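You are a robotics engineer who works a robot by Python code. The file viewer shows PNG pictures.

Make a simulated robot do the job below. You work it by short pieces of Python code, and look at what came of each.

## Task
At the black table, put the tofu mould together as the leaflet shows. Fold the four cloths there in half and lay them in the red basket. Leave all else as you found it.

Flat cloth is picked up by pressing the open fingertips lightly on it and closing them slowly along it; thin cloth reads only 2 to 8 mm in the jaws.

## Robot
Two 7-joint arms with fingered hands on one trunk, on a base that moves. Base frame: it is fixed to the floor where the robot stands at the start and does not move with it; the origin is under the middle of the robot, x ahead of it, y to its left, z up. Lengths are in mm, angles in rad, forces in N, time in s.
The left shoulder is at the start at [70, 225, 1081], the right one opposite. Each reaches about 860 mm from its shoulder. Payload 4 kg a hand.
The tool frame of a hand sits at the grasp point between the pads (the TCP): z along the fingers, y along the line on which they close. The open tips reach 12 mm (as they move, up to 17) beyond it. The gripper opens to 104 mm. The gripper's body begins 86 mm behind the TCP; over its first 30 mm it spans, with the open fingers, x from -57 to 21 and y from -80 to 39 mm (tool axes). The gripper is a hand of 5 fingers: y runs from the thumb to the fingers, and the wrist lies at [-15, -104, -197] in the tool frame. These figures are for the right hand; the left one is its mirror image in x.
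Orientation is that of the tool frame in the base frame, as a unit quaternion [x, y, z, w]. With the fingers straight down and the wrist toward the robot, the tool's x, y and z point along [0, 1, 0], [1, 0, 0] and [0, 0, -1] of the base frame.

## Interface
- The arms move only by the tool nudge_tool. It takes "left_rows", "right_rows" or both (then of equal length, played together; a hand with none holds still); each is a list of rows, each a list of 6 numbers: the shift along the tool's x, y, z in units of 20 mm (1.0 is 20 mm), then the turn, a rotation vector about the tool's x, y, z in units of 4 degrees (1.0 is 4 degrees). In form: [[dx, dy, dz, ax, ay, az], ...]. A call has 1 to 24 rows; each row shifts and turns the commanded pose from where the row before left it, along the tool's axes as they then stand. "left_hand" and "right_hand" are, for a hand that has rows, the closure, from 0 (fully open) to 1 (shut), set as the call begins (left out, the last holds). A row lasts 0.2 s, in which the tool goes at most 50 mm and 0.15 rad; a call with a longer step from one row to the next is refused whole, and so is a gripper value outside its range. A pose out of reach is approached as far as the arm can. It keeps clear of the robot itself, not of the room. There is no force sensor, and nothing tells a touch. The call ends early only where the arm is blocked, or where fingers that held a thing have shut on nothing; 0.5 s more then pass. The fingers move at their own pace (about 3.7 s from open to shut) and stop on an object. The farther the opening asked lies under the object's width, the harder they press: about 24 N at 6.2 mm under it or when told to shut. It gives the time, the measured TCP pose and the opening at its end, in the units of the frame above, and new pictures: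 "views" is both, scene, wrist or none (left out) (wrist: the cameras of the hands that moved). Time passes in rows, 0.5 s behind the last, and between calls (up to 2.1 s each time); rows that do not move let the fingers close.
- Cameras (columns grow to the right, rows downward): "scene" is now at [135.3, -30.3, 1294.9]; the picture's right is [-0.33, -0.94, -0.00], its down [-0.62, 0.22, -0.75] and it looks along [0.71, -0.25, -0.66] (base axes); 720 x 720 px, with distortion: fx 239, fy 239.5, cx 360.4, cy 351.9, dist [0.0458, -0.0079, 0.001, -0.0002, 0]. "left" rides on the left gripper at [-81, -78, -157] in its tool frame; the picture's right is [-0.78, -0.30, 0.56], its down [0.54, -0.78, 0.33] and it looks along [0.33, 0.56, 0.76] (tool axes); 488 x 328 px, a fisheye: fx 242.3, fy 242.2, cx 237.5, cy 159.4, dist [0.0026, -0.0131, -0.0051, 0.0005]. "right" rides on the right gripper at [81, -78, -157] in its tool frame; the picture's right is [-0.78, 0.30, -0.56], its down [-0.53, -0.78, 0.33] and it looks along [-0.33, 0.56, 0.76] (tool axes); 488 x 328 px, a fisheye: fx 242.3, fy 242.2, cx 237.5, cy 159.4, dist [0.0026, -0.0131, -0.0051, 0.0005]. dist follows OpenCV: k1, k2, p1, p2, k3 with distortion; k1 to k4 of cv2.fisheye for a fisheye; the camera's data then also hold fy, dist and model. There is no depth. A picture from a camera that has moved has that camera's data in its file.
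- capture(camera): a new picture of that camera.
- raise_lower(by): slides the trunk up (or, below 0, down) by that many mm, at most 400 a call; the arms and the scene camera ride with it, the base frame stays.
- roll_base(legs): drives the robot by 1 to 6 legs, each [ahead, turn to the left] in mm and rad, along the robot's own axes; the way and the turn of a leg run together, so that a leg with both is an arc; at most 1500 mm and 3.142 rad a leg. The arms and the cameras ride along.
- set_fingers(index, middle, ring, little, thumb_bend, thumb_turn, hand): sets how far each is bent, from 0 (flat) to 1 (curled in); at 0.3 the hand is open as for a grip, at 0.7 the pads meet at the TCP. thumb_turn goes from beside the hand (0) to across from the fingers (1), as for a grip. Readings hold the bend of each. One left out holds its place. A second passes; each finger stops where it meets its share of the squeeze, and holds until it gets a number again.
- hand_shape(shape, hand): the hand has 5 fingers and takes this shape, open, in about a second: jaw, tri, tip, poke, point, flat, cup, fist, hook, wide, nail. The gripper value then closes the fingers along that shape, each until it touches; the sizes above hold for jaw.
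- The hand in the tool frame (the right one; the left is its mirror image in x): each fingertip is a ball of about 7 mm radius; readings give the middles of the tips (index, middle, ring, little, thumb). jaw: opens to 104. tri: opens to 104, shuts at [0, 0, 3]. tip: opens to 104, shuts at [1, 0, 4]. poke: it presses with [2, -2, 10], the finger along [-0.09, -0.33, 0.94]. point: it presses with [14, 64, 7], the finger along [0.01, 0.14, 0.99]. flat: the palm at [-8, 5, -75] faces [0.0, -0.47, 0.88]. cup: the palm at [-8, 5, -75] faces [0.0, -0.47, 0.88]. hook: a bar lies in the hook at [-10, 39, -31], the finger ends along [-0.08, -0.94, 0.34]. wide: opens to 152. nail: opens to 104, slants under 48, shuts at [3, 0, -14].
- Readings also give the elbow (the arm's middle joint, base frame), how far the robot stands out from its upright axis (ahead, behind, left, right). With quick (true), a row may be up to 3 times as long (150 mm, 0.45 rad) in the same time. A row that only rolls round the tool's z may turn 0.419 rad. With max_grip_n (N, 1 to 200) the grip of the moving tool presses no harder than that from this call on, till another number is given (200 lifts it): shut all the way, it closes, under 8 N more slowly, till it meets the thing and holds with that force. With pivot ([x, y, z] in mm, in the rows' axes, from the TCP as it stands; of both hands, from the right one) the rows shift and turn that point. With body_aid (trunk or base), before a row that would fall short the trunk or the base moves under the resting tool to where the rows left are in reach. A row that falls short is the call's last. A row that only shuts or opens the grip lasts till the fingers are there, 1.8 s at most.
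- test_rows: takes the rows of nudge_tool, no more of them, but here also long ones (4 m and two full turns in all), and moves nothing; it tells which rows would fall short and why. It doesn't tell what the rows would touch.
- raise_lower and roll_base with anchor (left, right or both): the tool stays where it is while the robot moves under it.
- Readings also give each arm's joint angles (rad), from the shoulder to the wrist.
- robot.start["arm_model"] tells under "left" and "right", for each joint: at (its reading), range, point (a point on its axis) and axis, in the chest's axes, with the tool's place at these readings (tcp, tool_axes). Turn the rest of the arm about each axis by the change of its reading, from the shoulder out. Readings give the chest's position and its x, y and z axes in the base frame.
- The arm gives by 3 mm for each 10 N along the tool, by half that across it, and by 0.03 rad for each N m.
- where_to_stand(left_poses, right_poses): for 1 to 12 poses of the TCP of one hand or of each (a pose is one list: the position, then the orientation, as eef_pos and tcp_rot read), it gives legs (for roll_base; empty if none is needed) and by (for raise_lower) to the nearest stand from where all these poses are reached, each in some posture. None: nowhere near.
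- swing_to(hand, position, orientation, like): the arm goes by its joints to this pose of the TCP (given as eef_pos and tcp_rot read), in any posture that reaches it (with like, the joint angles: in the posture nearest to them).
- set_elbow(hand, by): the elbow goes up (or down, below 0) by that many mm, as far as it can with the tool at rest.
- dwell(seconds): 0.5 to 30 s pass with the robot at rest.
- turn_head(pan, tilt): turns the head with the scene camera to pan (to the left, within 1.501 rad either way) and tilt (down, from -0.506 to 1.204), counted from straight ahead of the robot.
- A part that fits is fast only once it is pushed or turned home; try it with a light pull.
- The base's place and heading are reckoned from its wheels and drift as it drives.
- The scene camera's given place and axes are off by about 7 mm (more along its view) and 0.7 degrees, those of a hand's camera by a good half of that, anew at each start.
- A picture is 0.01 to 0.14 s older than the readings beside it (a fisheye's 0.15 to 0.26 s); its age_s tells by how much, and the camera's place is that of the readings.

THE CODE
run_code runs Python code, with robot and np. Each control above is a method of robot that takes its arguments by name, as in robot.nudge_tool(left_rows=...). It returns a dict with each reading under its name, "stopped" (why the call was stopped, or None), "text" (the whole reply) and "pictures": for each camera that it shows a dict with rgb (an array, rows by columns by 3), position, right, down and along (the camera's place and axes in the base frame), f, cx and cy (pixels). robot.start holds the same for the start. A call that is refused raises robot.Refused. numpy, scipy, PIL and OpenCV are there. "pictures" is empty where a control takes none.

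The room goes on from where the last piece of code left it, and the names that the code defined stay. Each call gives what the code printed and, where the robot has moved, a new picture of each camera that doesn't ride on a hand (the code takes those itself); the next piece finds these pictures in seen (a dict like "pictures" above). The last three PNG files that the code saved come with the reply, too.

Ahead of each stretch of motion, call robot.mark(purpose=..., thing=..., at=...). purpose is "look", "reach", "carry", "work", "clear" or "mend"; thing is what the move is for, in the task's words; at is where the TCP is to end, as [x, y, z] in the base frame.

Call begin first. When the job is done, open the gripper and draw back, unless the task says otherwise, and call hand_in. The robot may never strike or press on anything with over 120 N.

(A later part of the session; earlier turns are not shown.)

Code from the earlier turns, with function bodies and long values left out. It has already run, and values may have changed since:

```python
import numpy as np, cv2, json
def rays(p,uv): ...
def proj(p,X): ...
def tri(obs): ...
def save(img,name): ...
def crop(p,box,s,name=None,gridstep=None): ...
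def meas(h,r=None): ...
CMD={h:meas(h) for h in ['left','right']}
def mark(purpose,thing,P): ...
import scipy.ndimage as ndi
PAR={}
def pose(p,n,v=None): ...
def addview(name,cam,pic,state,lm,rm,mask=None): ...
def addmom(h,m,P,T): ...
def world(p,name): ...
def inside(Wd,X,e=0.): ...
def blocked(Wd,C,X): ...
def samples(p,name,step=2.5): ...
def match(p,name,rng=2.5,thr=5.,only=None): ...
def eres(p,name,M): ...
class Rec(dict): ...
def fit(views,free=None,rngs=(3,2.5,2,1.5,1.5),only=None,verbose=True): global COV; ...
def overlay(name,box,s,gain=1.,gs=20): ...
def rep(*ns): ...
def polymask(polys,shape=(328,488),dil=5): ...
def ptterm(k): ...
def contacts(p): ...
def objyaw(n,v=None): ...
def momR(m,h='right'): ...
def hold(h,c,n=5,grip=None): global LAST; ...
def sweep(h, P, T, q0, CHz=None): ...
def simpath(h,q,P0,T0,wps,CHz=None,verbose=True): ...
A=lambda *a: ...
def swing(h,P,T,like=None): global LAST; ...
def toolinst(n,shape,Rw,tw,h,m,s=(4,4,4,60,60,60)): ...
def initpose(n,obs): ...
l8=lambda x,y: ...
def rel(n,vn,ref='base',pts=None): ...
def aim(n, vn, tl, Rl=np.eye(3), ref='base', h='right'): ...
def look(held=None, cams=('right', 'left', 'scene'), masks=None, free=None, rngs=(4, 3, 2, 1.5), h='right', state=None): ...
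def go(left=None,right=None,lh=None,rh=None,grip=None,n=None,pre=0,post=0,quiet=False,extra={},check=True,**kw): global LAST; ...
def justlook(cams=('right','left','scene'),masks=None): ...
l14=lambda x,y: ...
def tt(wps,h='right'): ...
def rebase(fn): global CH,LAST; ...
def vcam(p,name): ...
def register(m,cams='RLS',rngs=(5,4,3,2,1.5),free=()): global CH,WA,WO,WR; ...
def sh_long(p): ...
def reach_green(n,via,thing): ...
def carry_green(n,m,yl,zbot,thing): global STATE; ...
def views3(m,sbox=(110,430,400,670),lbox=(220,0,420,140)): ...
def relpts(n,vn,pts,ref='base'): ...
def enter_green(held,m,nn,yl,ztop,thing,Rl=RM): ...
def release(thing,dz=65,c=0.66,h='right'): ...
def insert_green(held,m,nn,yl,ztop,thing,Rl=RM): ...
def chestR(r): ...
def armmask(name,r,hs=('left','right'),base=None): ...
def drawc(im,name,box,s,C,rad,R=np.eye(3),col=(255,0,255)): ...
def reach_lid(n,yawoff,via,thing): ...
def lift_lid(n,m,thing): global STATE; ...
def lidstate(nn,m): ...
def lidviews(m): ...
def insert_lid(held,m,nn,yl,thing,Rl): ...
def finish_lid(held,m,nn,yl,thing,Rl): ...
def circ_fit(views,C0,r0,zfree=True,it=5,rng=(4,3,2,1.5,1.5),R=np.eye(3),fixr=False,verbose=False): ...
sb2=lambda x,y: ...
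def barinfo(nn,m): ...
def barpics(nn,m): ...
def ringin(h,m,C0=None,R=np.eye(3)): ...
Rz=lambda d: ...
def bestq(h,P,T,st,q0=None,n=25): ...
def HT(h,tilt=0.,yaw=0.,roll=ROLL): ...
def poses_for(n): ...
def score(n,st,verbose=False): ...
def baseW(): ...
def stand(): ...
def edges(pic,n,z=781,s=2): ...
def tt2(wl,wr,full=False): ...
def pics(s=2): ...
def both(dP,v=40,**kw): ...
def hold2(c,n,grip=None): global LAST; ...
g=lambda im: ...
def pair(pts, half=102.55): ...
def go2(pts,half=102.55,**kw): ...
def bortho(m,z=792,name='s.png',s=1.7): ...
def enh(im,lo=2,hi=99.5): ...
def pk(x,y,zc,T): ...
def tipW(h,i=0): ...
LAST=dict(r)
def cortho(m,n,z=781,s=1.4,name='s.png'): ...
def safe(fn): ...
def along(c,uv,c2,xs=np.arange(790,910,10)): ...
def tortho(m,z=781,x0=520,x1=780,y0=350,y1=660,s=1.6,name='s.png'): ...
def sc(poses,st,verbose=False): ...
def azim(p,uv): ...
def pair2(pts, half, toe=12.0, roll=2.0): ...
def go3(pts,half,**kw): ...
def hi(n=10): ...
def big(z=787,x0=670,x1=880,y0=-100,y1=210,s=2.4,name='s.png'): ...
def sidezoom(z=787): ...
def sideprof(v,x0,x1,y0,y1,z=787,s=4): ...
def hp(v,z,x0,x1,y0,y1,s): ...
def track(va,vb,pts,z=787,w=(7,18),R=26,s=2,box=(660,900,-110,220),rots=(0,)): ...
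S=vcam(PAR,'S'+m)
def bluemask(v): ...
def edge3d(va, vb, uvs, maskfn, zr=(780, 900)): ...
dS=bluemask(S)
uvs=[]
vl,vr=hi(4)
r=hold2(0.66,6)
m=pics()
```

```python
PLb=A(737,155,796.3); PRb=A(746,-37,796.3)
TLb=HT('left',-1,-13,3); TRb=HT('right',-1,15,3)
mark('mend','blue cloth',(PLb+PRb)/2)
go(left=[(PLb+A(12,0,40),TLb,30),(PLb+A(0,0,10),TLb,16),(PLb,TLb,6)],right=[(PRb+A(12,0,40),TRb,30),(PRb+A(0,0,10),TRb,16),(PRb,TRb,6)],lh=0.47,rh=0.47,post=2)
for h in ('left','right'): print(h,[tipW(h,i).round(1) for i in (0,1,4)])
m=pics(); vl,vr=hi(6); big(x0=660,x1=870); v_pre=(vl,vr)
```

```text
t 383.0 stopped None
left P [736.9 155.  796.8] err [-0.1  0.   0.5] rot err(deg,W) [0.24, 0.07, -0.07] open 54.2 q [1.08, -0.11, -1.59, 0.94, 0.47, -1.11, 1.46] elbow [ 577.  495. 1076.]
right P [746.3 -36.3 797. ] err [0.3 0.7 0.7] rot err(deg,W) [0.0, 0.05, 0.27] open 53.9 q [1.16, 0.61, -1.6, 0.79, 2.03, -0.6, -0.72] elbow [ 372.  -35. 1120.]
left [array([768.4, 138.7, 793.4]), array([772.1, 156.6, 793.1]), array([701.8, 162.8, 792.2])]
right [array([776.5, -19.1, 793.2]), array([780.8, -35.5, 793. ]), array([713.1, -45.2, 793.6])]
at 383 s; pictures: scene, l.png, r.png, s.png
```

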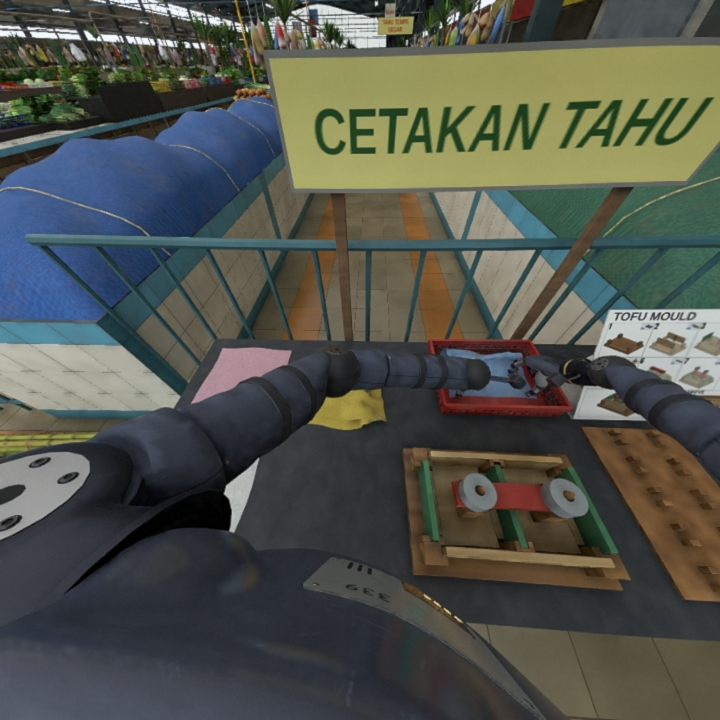

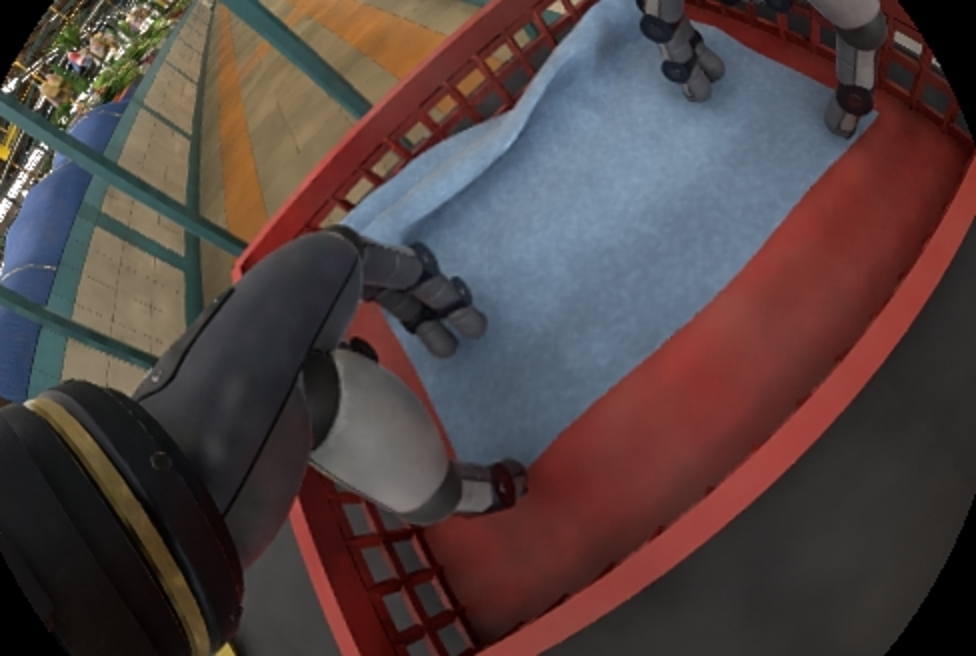

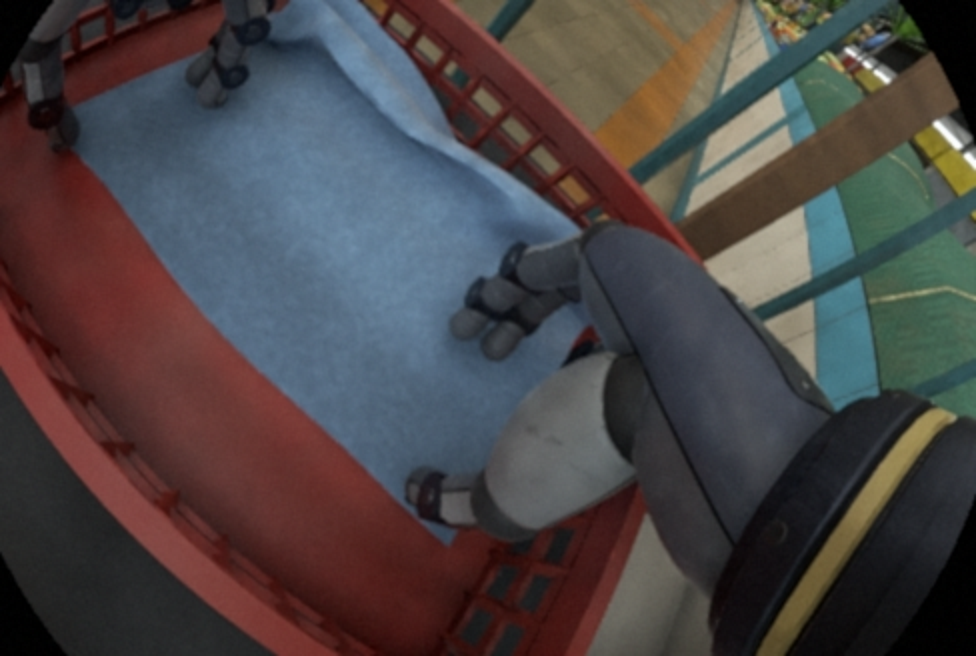

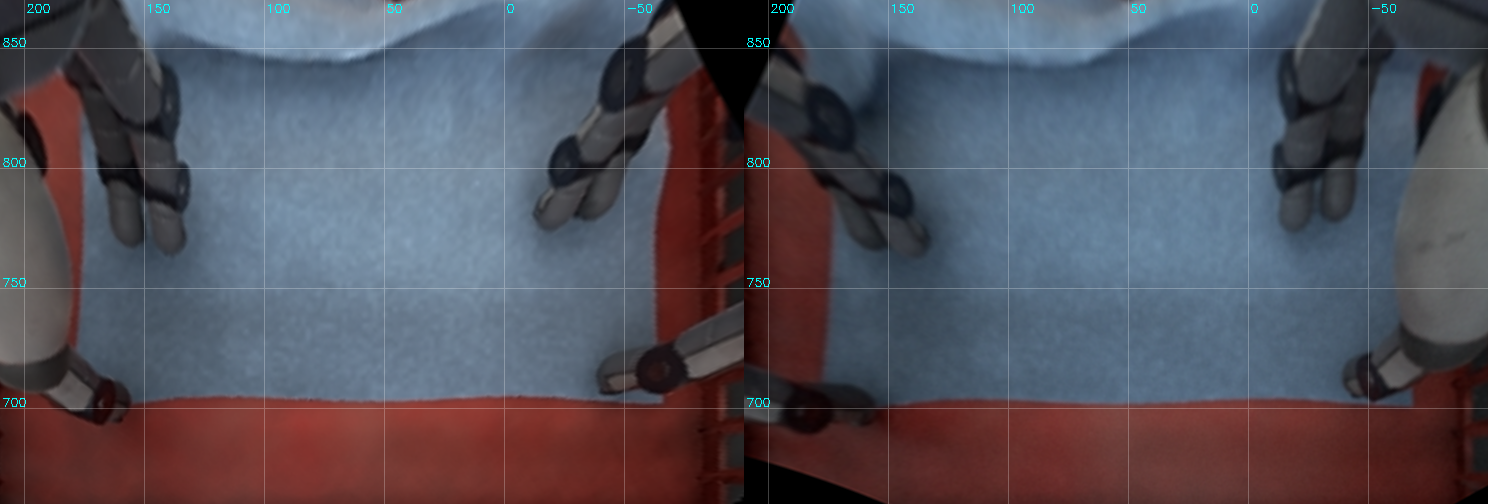

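```python
def close_press(dz,n=10):
    tgt={h:[(CMD[h][0]+A(0,0,dz),CMD[h][1],5)] for h in CMD}
    r=safe(lambda: go(left=tgt['left'],right=tgt['right'],lh=1.0,rh=1.0,post=n,check=False))
    print(LAST['left_fingertips'],LAST['right_fingertips'])
close_press(-1.3,10)
m=pics(); vl,vr=hi(4); big(x0=660,x1=870)
```

```text
t 385.7 stopped None
left P [736.5 154.2 799. ] err [-0.5 -0.8  4. ] rot err(deg,W) [-0.06, -0.1, -0.07] open 0.0 q [1.08, -0.11, -1.58, 0.94, 0.46, -1.11, 1.46] elbow [ 577.  495. 1077.]
right P [746.4 -35.1 797.1] err [0.4 1.9 2.1] rot err(deg,W) [-0.0, -0.12, 0.42] open 0.0 q [1.16, 0.61, -1.6, 0.79, 2.03, -0.6, -0.72] elbow [ 372.  -34. 1119.]
[[-10.3, 3.0, 3.9], [8.5, 3.8, 5.0], [25.8, -7.4, -56.3], [37.6, -8.6, -62.4], [0.2, -13.2, 3.9]] [[10.4, -1.4, 2.3], [-7.5, 1.3, 4.1], [-24.9, -7.4, -58.7], [-35.2, -7.5, -65.8], [-1.3, -11.0, 3.4]]
at 386 s; pictures: scene, l.png, r.png, s.png
```

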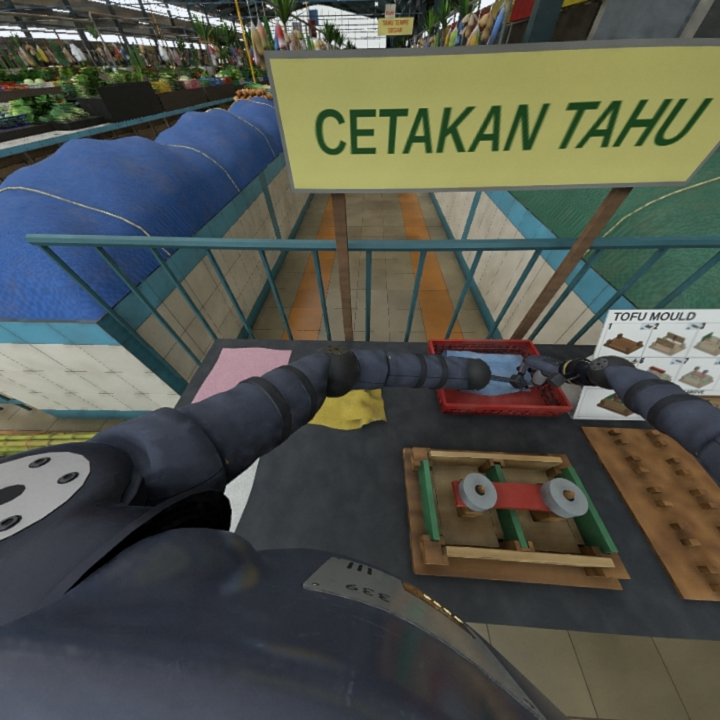

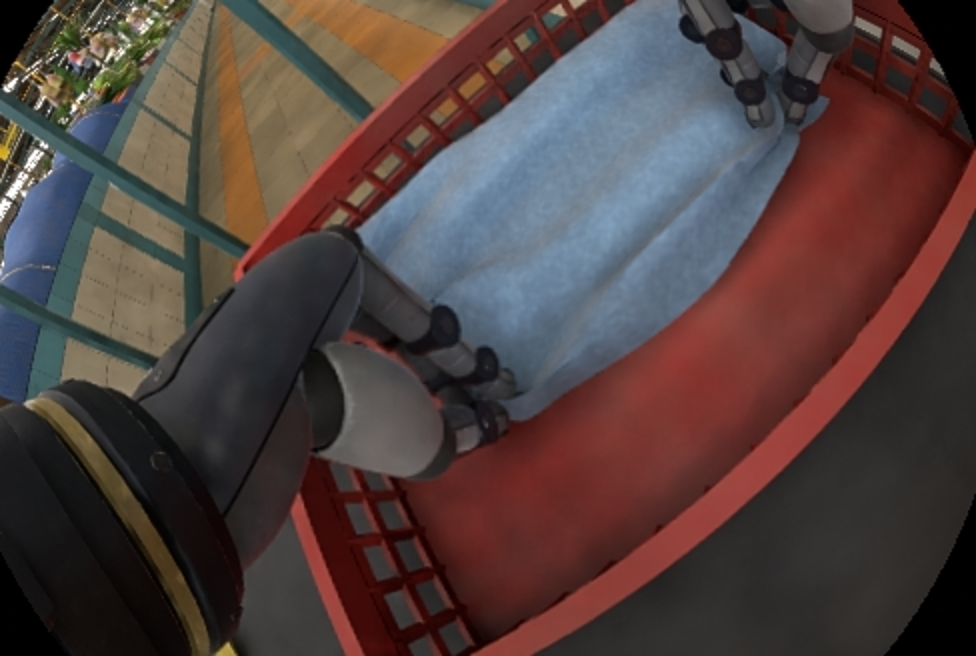

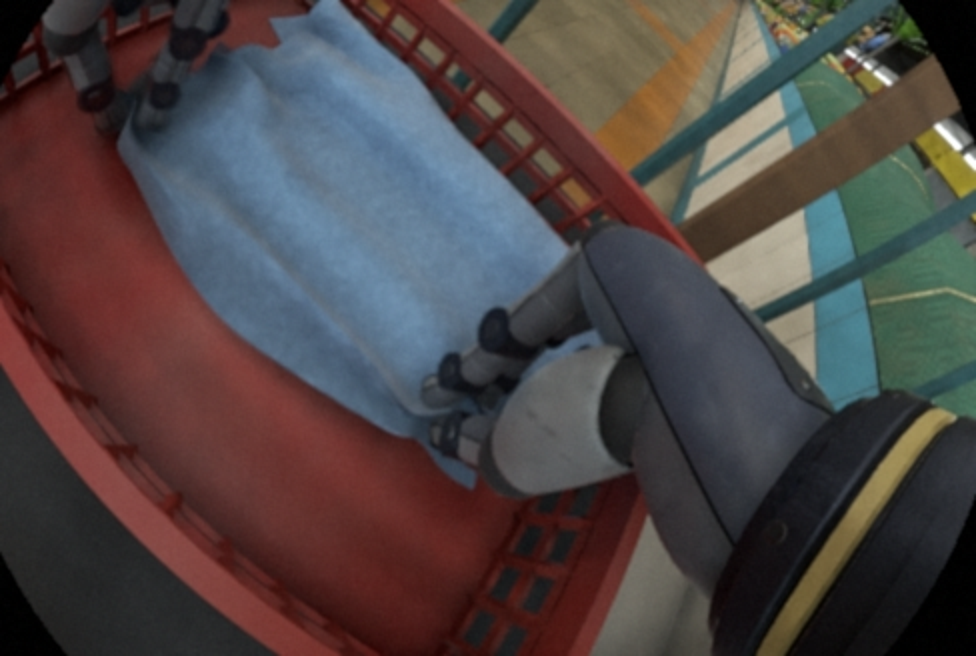

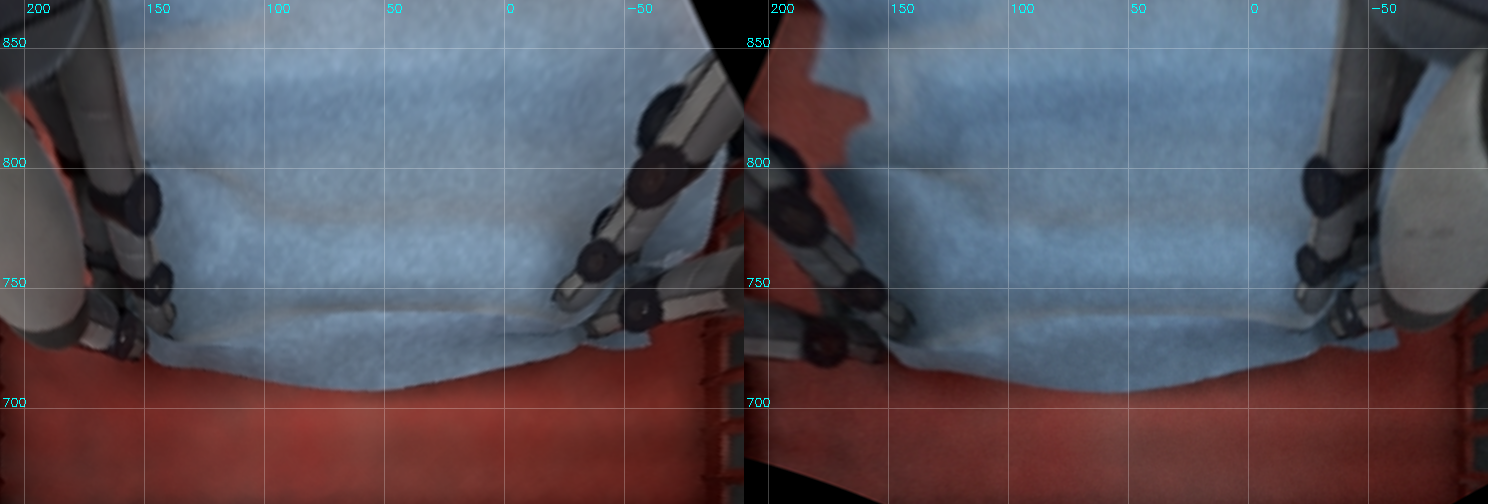

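```python
mark('mend','blue cloth',A(735,60,880))
go(left=[(A(735,154,880),HT('left',-4,-13,3),18)],right=[(A(738,-36,880),HT('right',-4,14,3),18)],post=2)
m=pics(); vl,vr=hi(4); big(x0=660,x1=870)
```

```text
t 388.0 stopped None
left P [734.7 153.  879.9] err [-0.3 -1.  -0.1] rot err(deg,W) [-0.0, 0.22, 0.09] open 0.0 q [1.19, -0.04, -1.55, 1.18, 0.49, -1.29, 1.49] elbow [ 603.  511. 1109.]
right P [737.9 -36.1 880.1] err [-0.1 -0.1  0.1] rot err(deg,W) [0.09, -0.04, 0.37] open 0.0 q [1.34, 0.79, -1.7, 1.11, 1.92, -0.57, -0.46] elbow [ 337.  -75. 1172.]
at 388 s; pictures: scene, l.png, r.png, s.png
```

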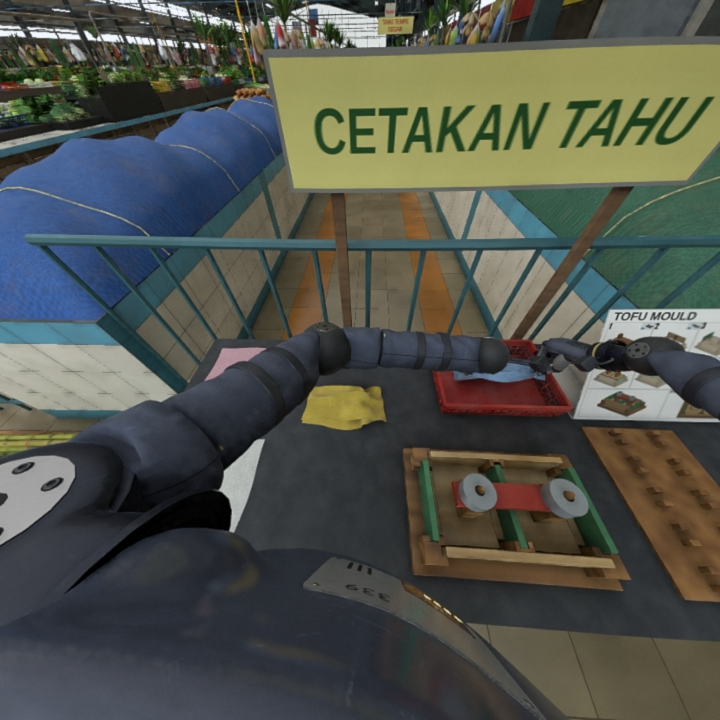

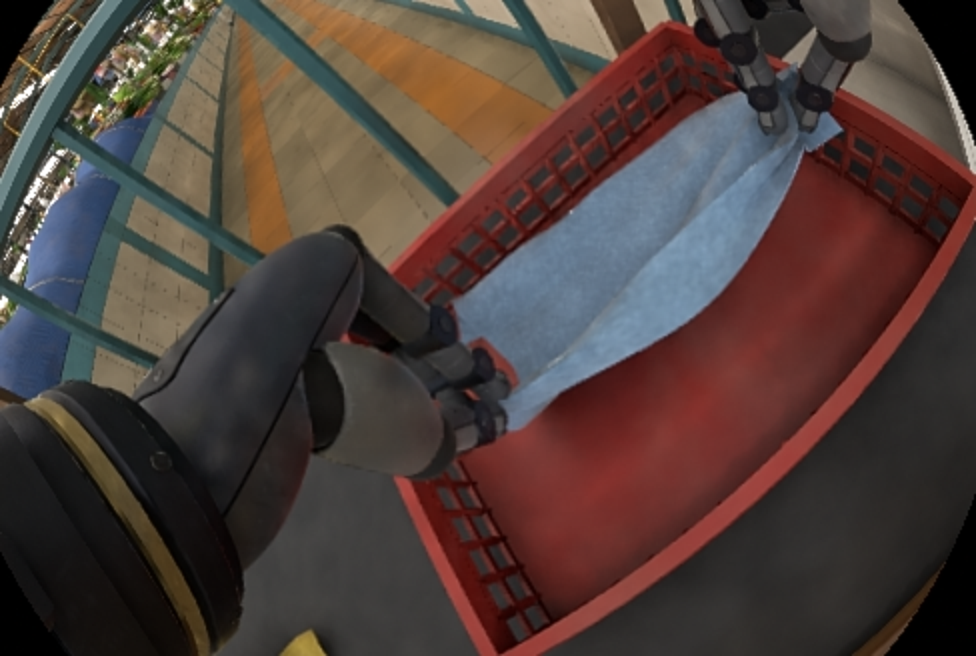

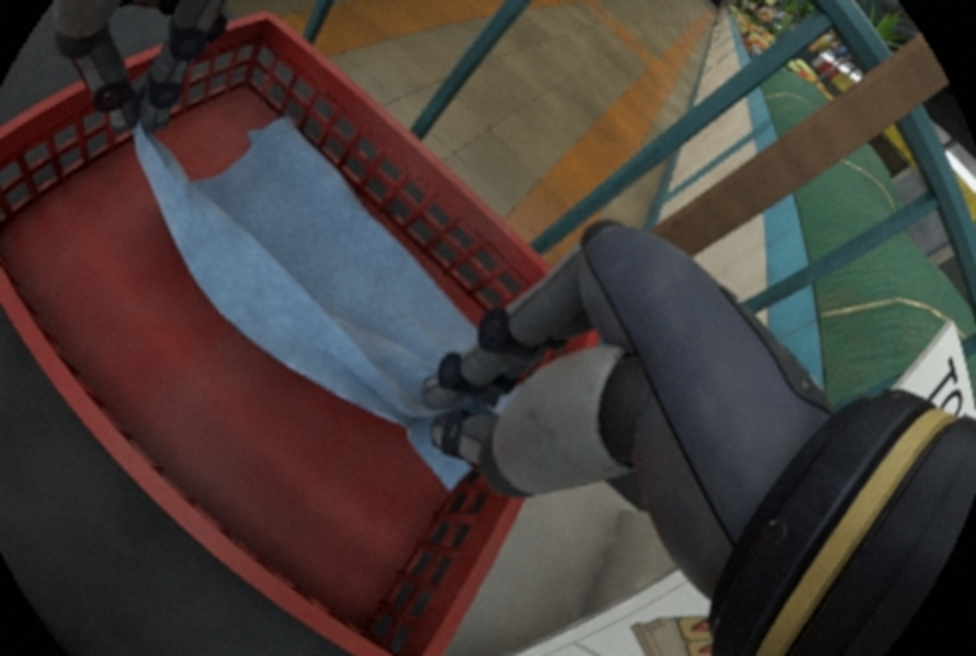

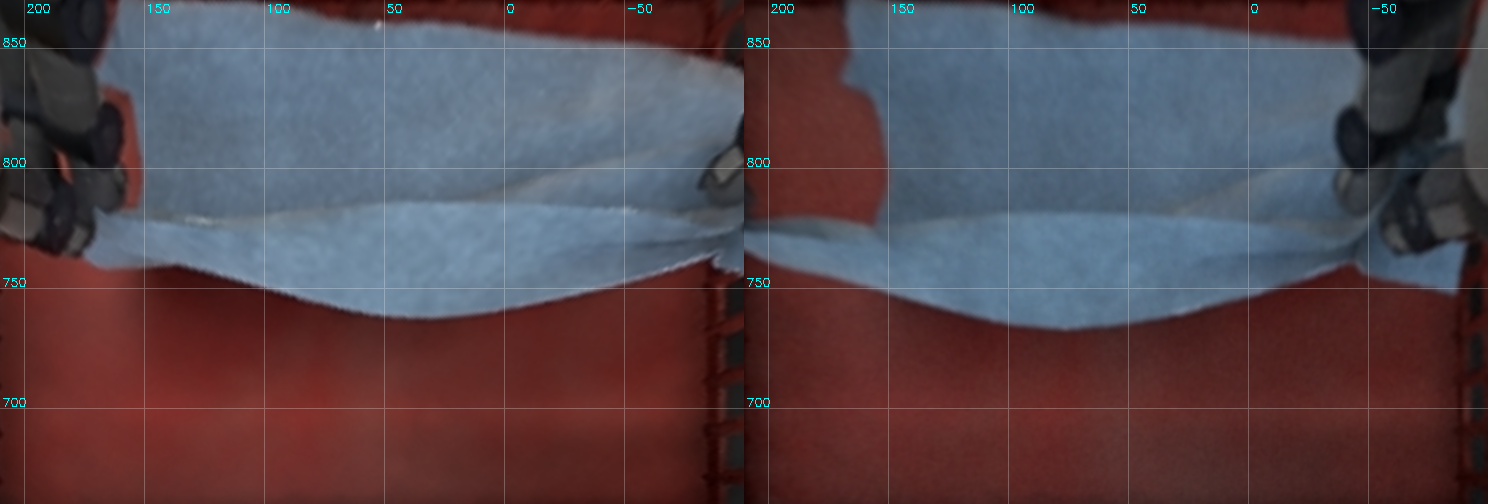

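```python
mark('mend','blue cloth',A(705,68,1075))
wl=[(A(735,168,990),HT('left',-10,-12,3),24),(A(705,174,1098),HT('left',-16,-12,3),22)]
wr=[(A(738,-36,968),HT('right',-10,12,3),24),(A(705,-36,1065),HT('right',-16,12,3),22)]
tt2(wl,wr)
go(left=wl,right=wr,post=3)
m=pics(); vl,vr=hi(4); S=vcam(PAR,'S'+m); save(crop(S,(420,290,640,420),5),'s.png')
```

```text
11 every row is in reach
t 391.0 stopped None
left P [ 703.6  171.1 1098.2] err [-1.4 -2.9  0.2] rot err(deg,W) [0.08, -0.02, -0.46] open 0.0 q [1.49, 0.04, -1.4, 1.61, 0.56, -1.7, 1.53] elbow [ 633.  527. 1208.]
right P [ 705.1  -31.7 1066.4] err [0.1 4.3 1.4] rot err(deg,W) [0.35, 0.18, 0.09] open 0.0 q [1.64, 1.1, -1.69, 1.56, 1.79, -0.61, -0.16] elbow [ 250. -112. 1241.]
at 392 s; pictures: scene, l.png, r.png, s.png
```

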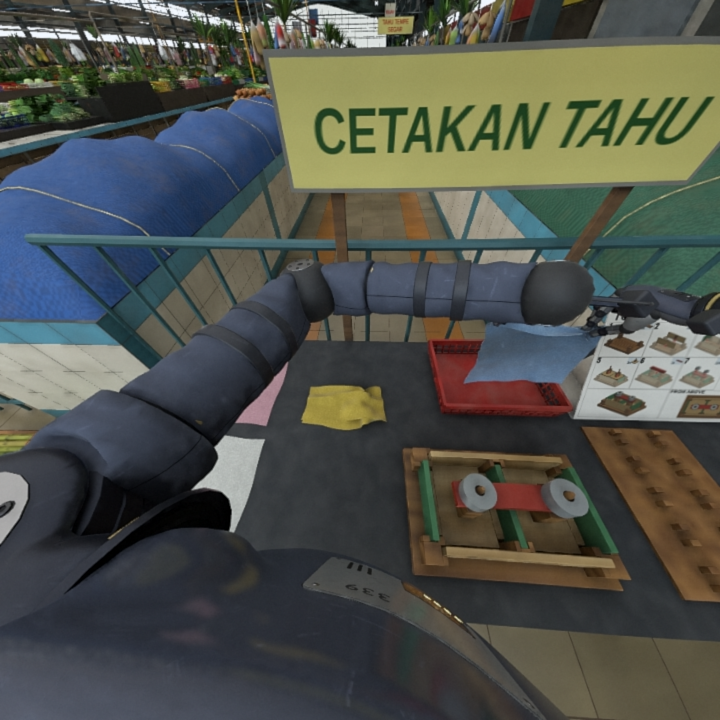

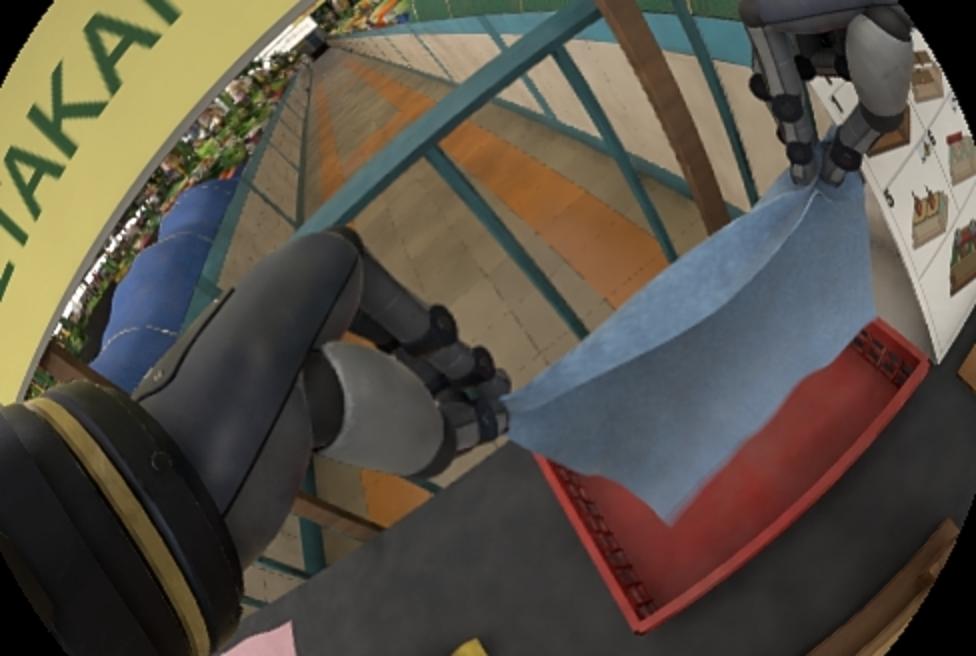

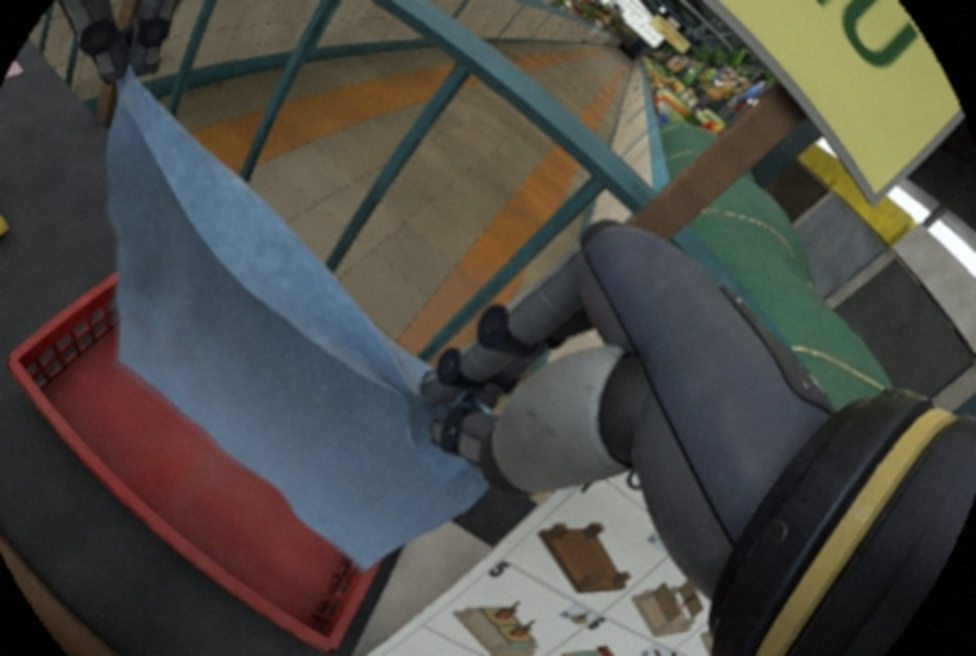

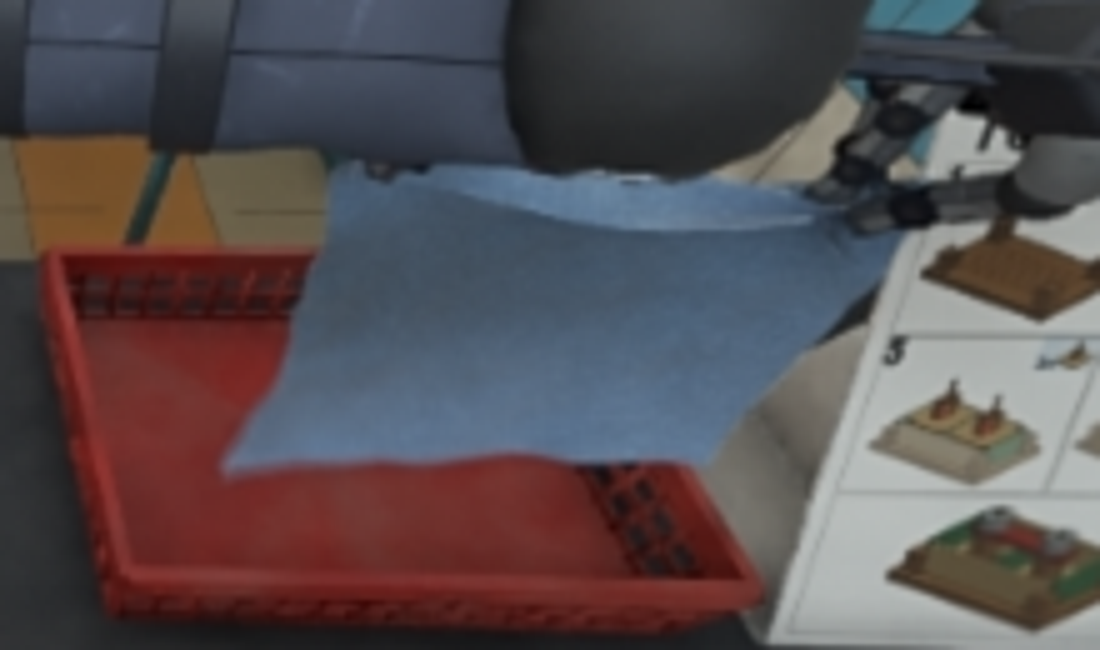

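```python
m=pics(); vl,vr=hi(4); S=vcam(PAR,'S'+m); save(crop(S,(420,290,640,420),5),'s.png')
print(tri([(vl,(670/2,522/2)),(vr,(120/2,360/2)),(S,(420+225/5,290+472/5))]))
print(tri([(vl,(876/2,317/2)),(vr,(363/2,568/2)),(S,(420+710/5,290+463/5))]))
```

```text
(array([706.2, 154.5, 846. ]), [array([-1.2, -2.6]), array([-2.8,  3. ]), array([-0.3, -0.7])])
(array([697.4, -82. , 875.8]), [array([-0. , -1.4]), array([-1.1,  0.8]), array([-0.5, -0.1])])
at 392 s; pictures: l.png, r.png, s.png
```

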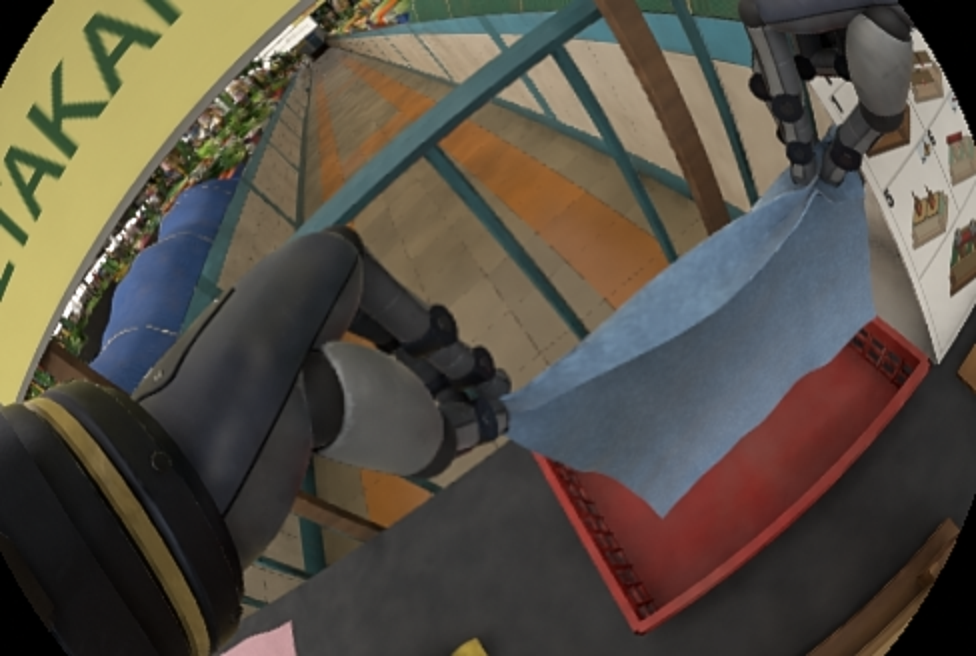

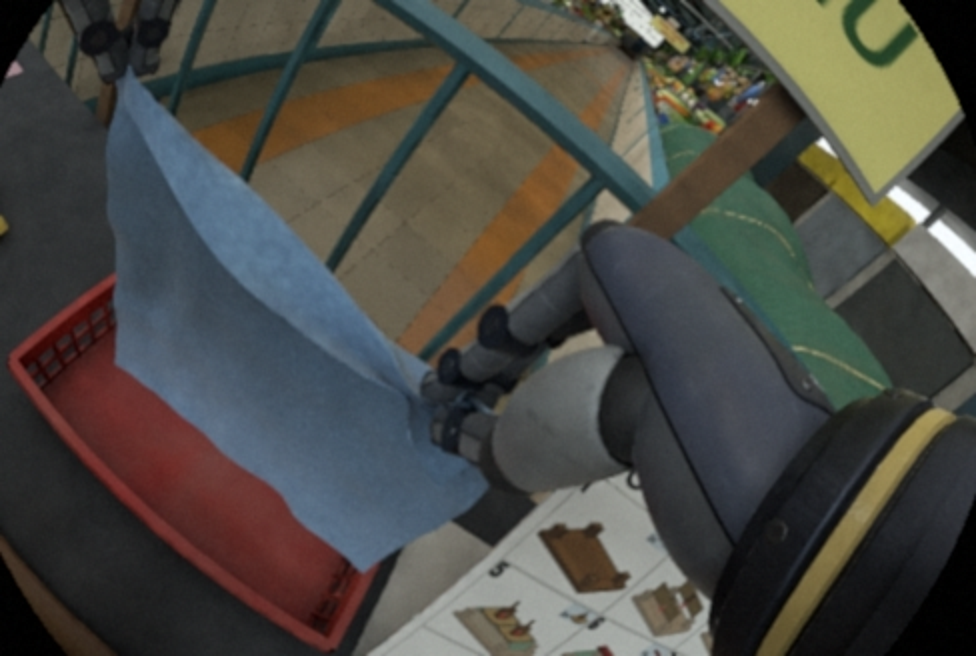

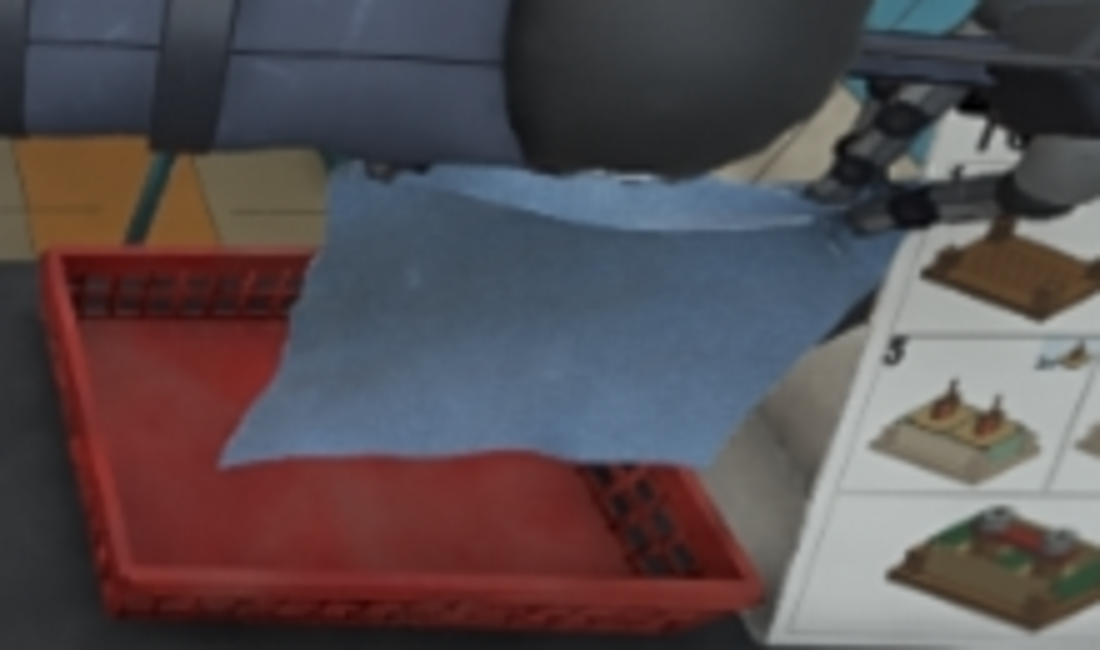

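```python
mark('mend','blue cloth',A(690,66,1030))
wl=[(A(692,161,1062),HT('left',-14,-12,4),14)]
wr=[(A(692,-28,1004),HT('right',-14,12,4),16)]
go(left=wl,right=wr,post=3)
m=pics(); vl,vr=hi(4); S=vcam(PAR,'S'+m); save(crop(S,(420,290,640,420),5),'s.png')
```

```text
t 394.0 stopped None
left P [ 692.3  159.9 1061.8] err [ 0.3 -1.1 -0.2] rot err(deg,W) [0.38, 0.0, 0.04] open 0.0 q [1.44, 0.0, -1.45, 1.58, 0.55, -1.68, 1.58] elbow [ 628.  518. 1192.]
right P [ 692.4  -27.8 1003.6] err [ 0.4  0.2 -0.4] rot err(deg,W) [-0.04, 0.05, 0.08] open 0.0 q [1.54, 1.1, -1.71, 1.57, 1.76, -0.52, -0.18] elbow [ 248. -112. 1222.]
at 394 s; pictures: scene, l.png, r.png, s.png
```

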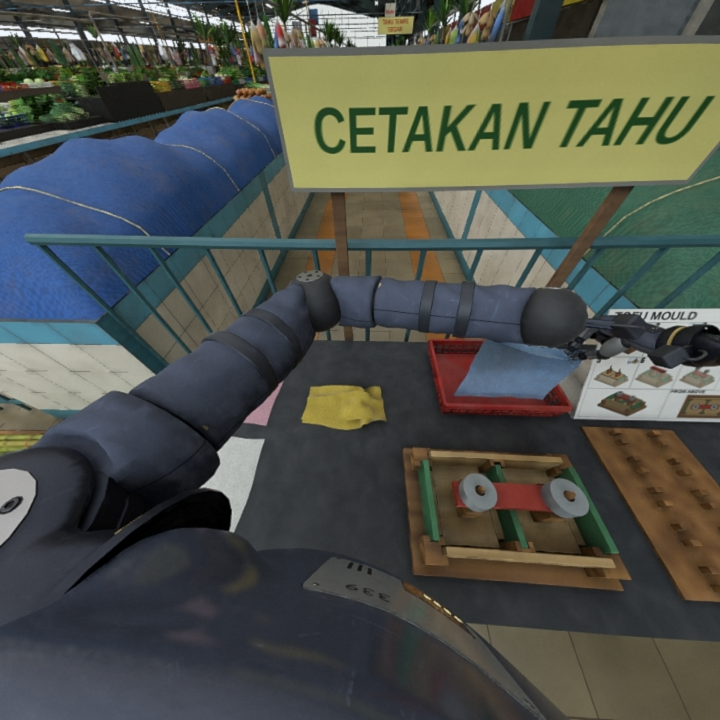

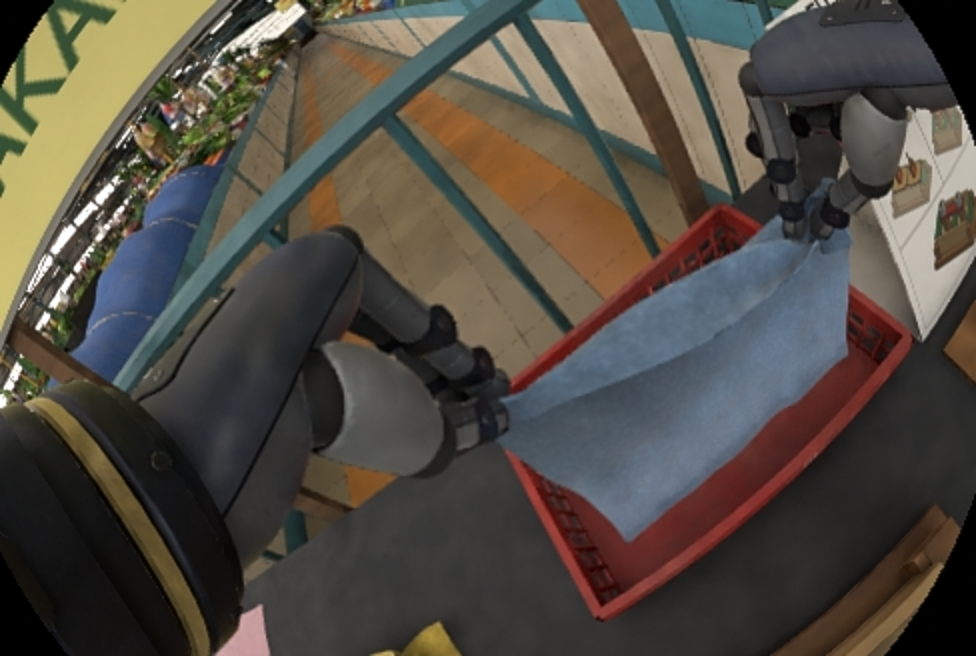

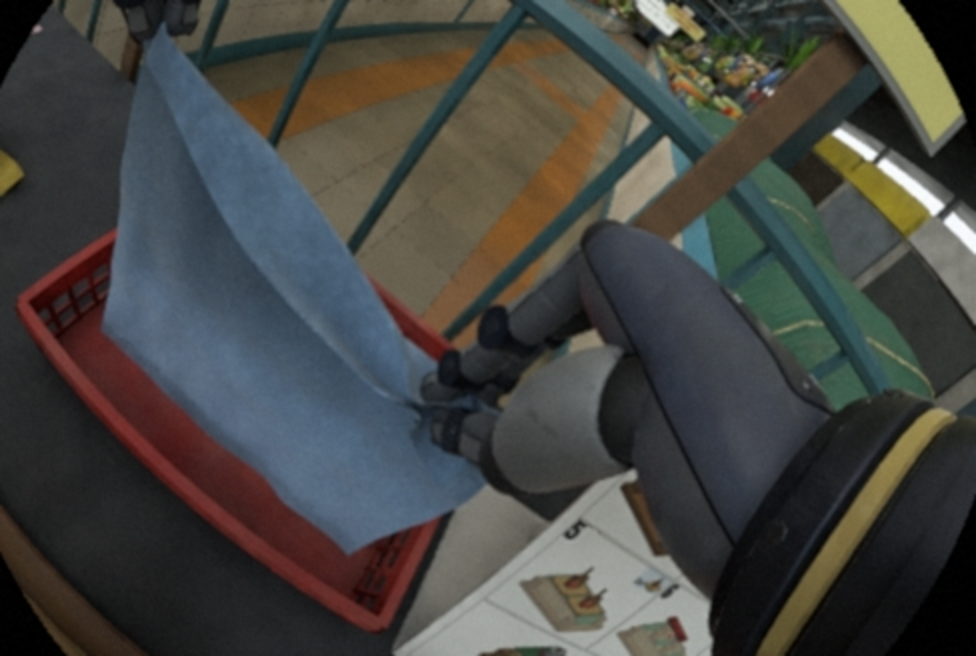

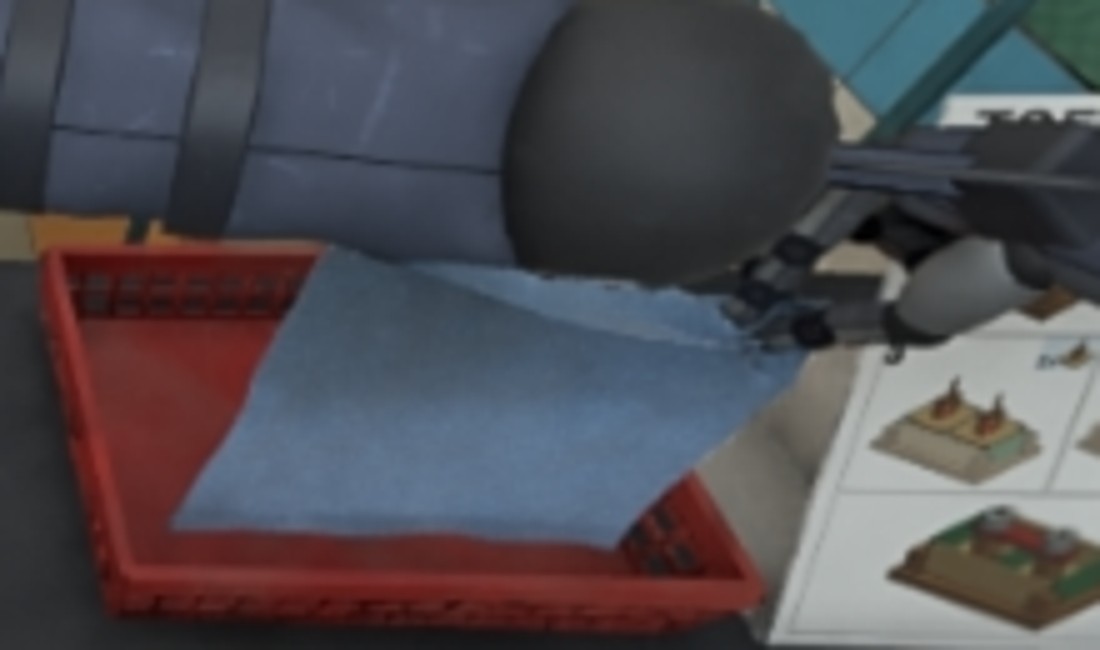

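```python
print(tri([(vl,(628/2,542/2)),(vr,(102/2,331/2)),(S,(420+170/5,290+528/5))]))
print(tri([(vl,(848/2,354/2)),(vr,(348/2,555/2)),(S,(420+613/5,290+548/5))]))
```

```text
(array([688.2, 179. , 808.9]), [array([ 1.3, -0.6]), array([-0.5, -1. ]), array([-0.3,  0. ])])
(array([684.7, -65.4, 806.4]), [array([ 0.6, -0.3]), array([-0.2, -0.4]), array([-0.3, -0. ])])
at 394 s; pictures: none, as the robot has not moved
```

```python
mark('mend','blue cloth',A(842,66,870))
path=[(694,1041,-14,14),(714,1031,-15,12),(747,999,-17,20),(792,954,-20,22),(830,913,-23,22),(842,897,-24,16)]
wl=[(A(x,161,z),HT('left',t,-12,4),v) for x,z,t,v in path]
wr=[(A(x,-28,z-56),HT('right',t,12,4),v) for x,z,t,v in path]
if tt2(wl,wr):
    go(left=wl,right=wr,post=2)
    m=pics(); vl,vr=hi(4); big(x0=660,x1=870)
```

```text
14 every row is in reach
t 397.7 stopped None
left P [841.8 160.6 896.2] err [-0.2 -0.4 -0.8] rot err(deg,W) [0.06, 0.22, 0.25] open 0.0 q [1.22, -0.02, -1.66, 1.01, 0.18, -1.07, 1.66] elbow [ 608.  516. 1116.]
right P [842.1 -27.  840.7] err [ 0.1  1.  -0.3] rot err(deg,W) [-0.29, 0.12, 0.2] open 0.0 q [1.05, 0.39, -1.08, 0.44, 2.26, -0.58, -1.32] elbow [ 407.   19. 1084.]
at 398 s; pictures: scene, l.png, r.png, s.png
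```

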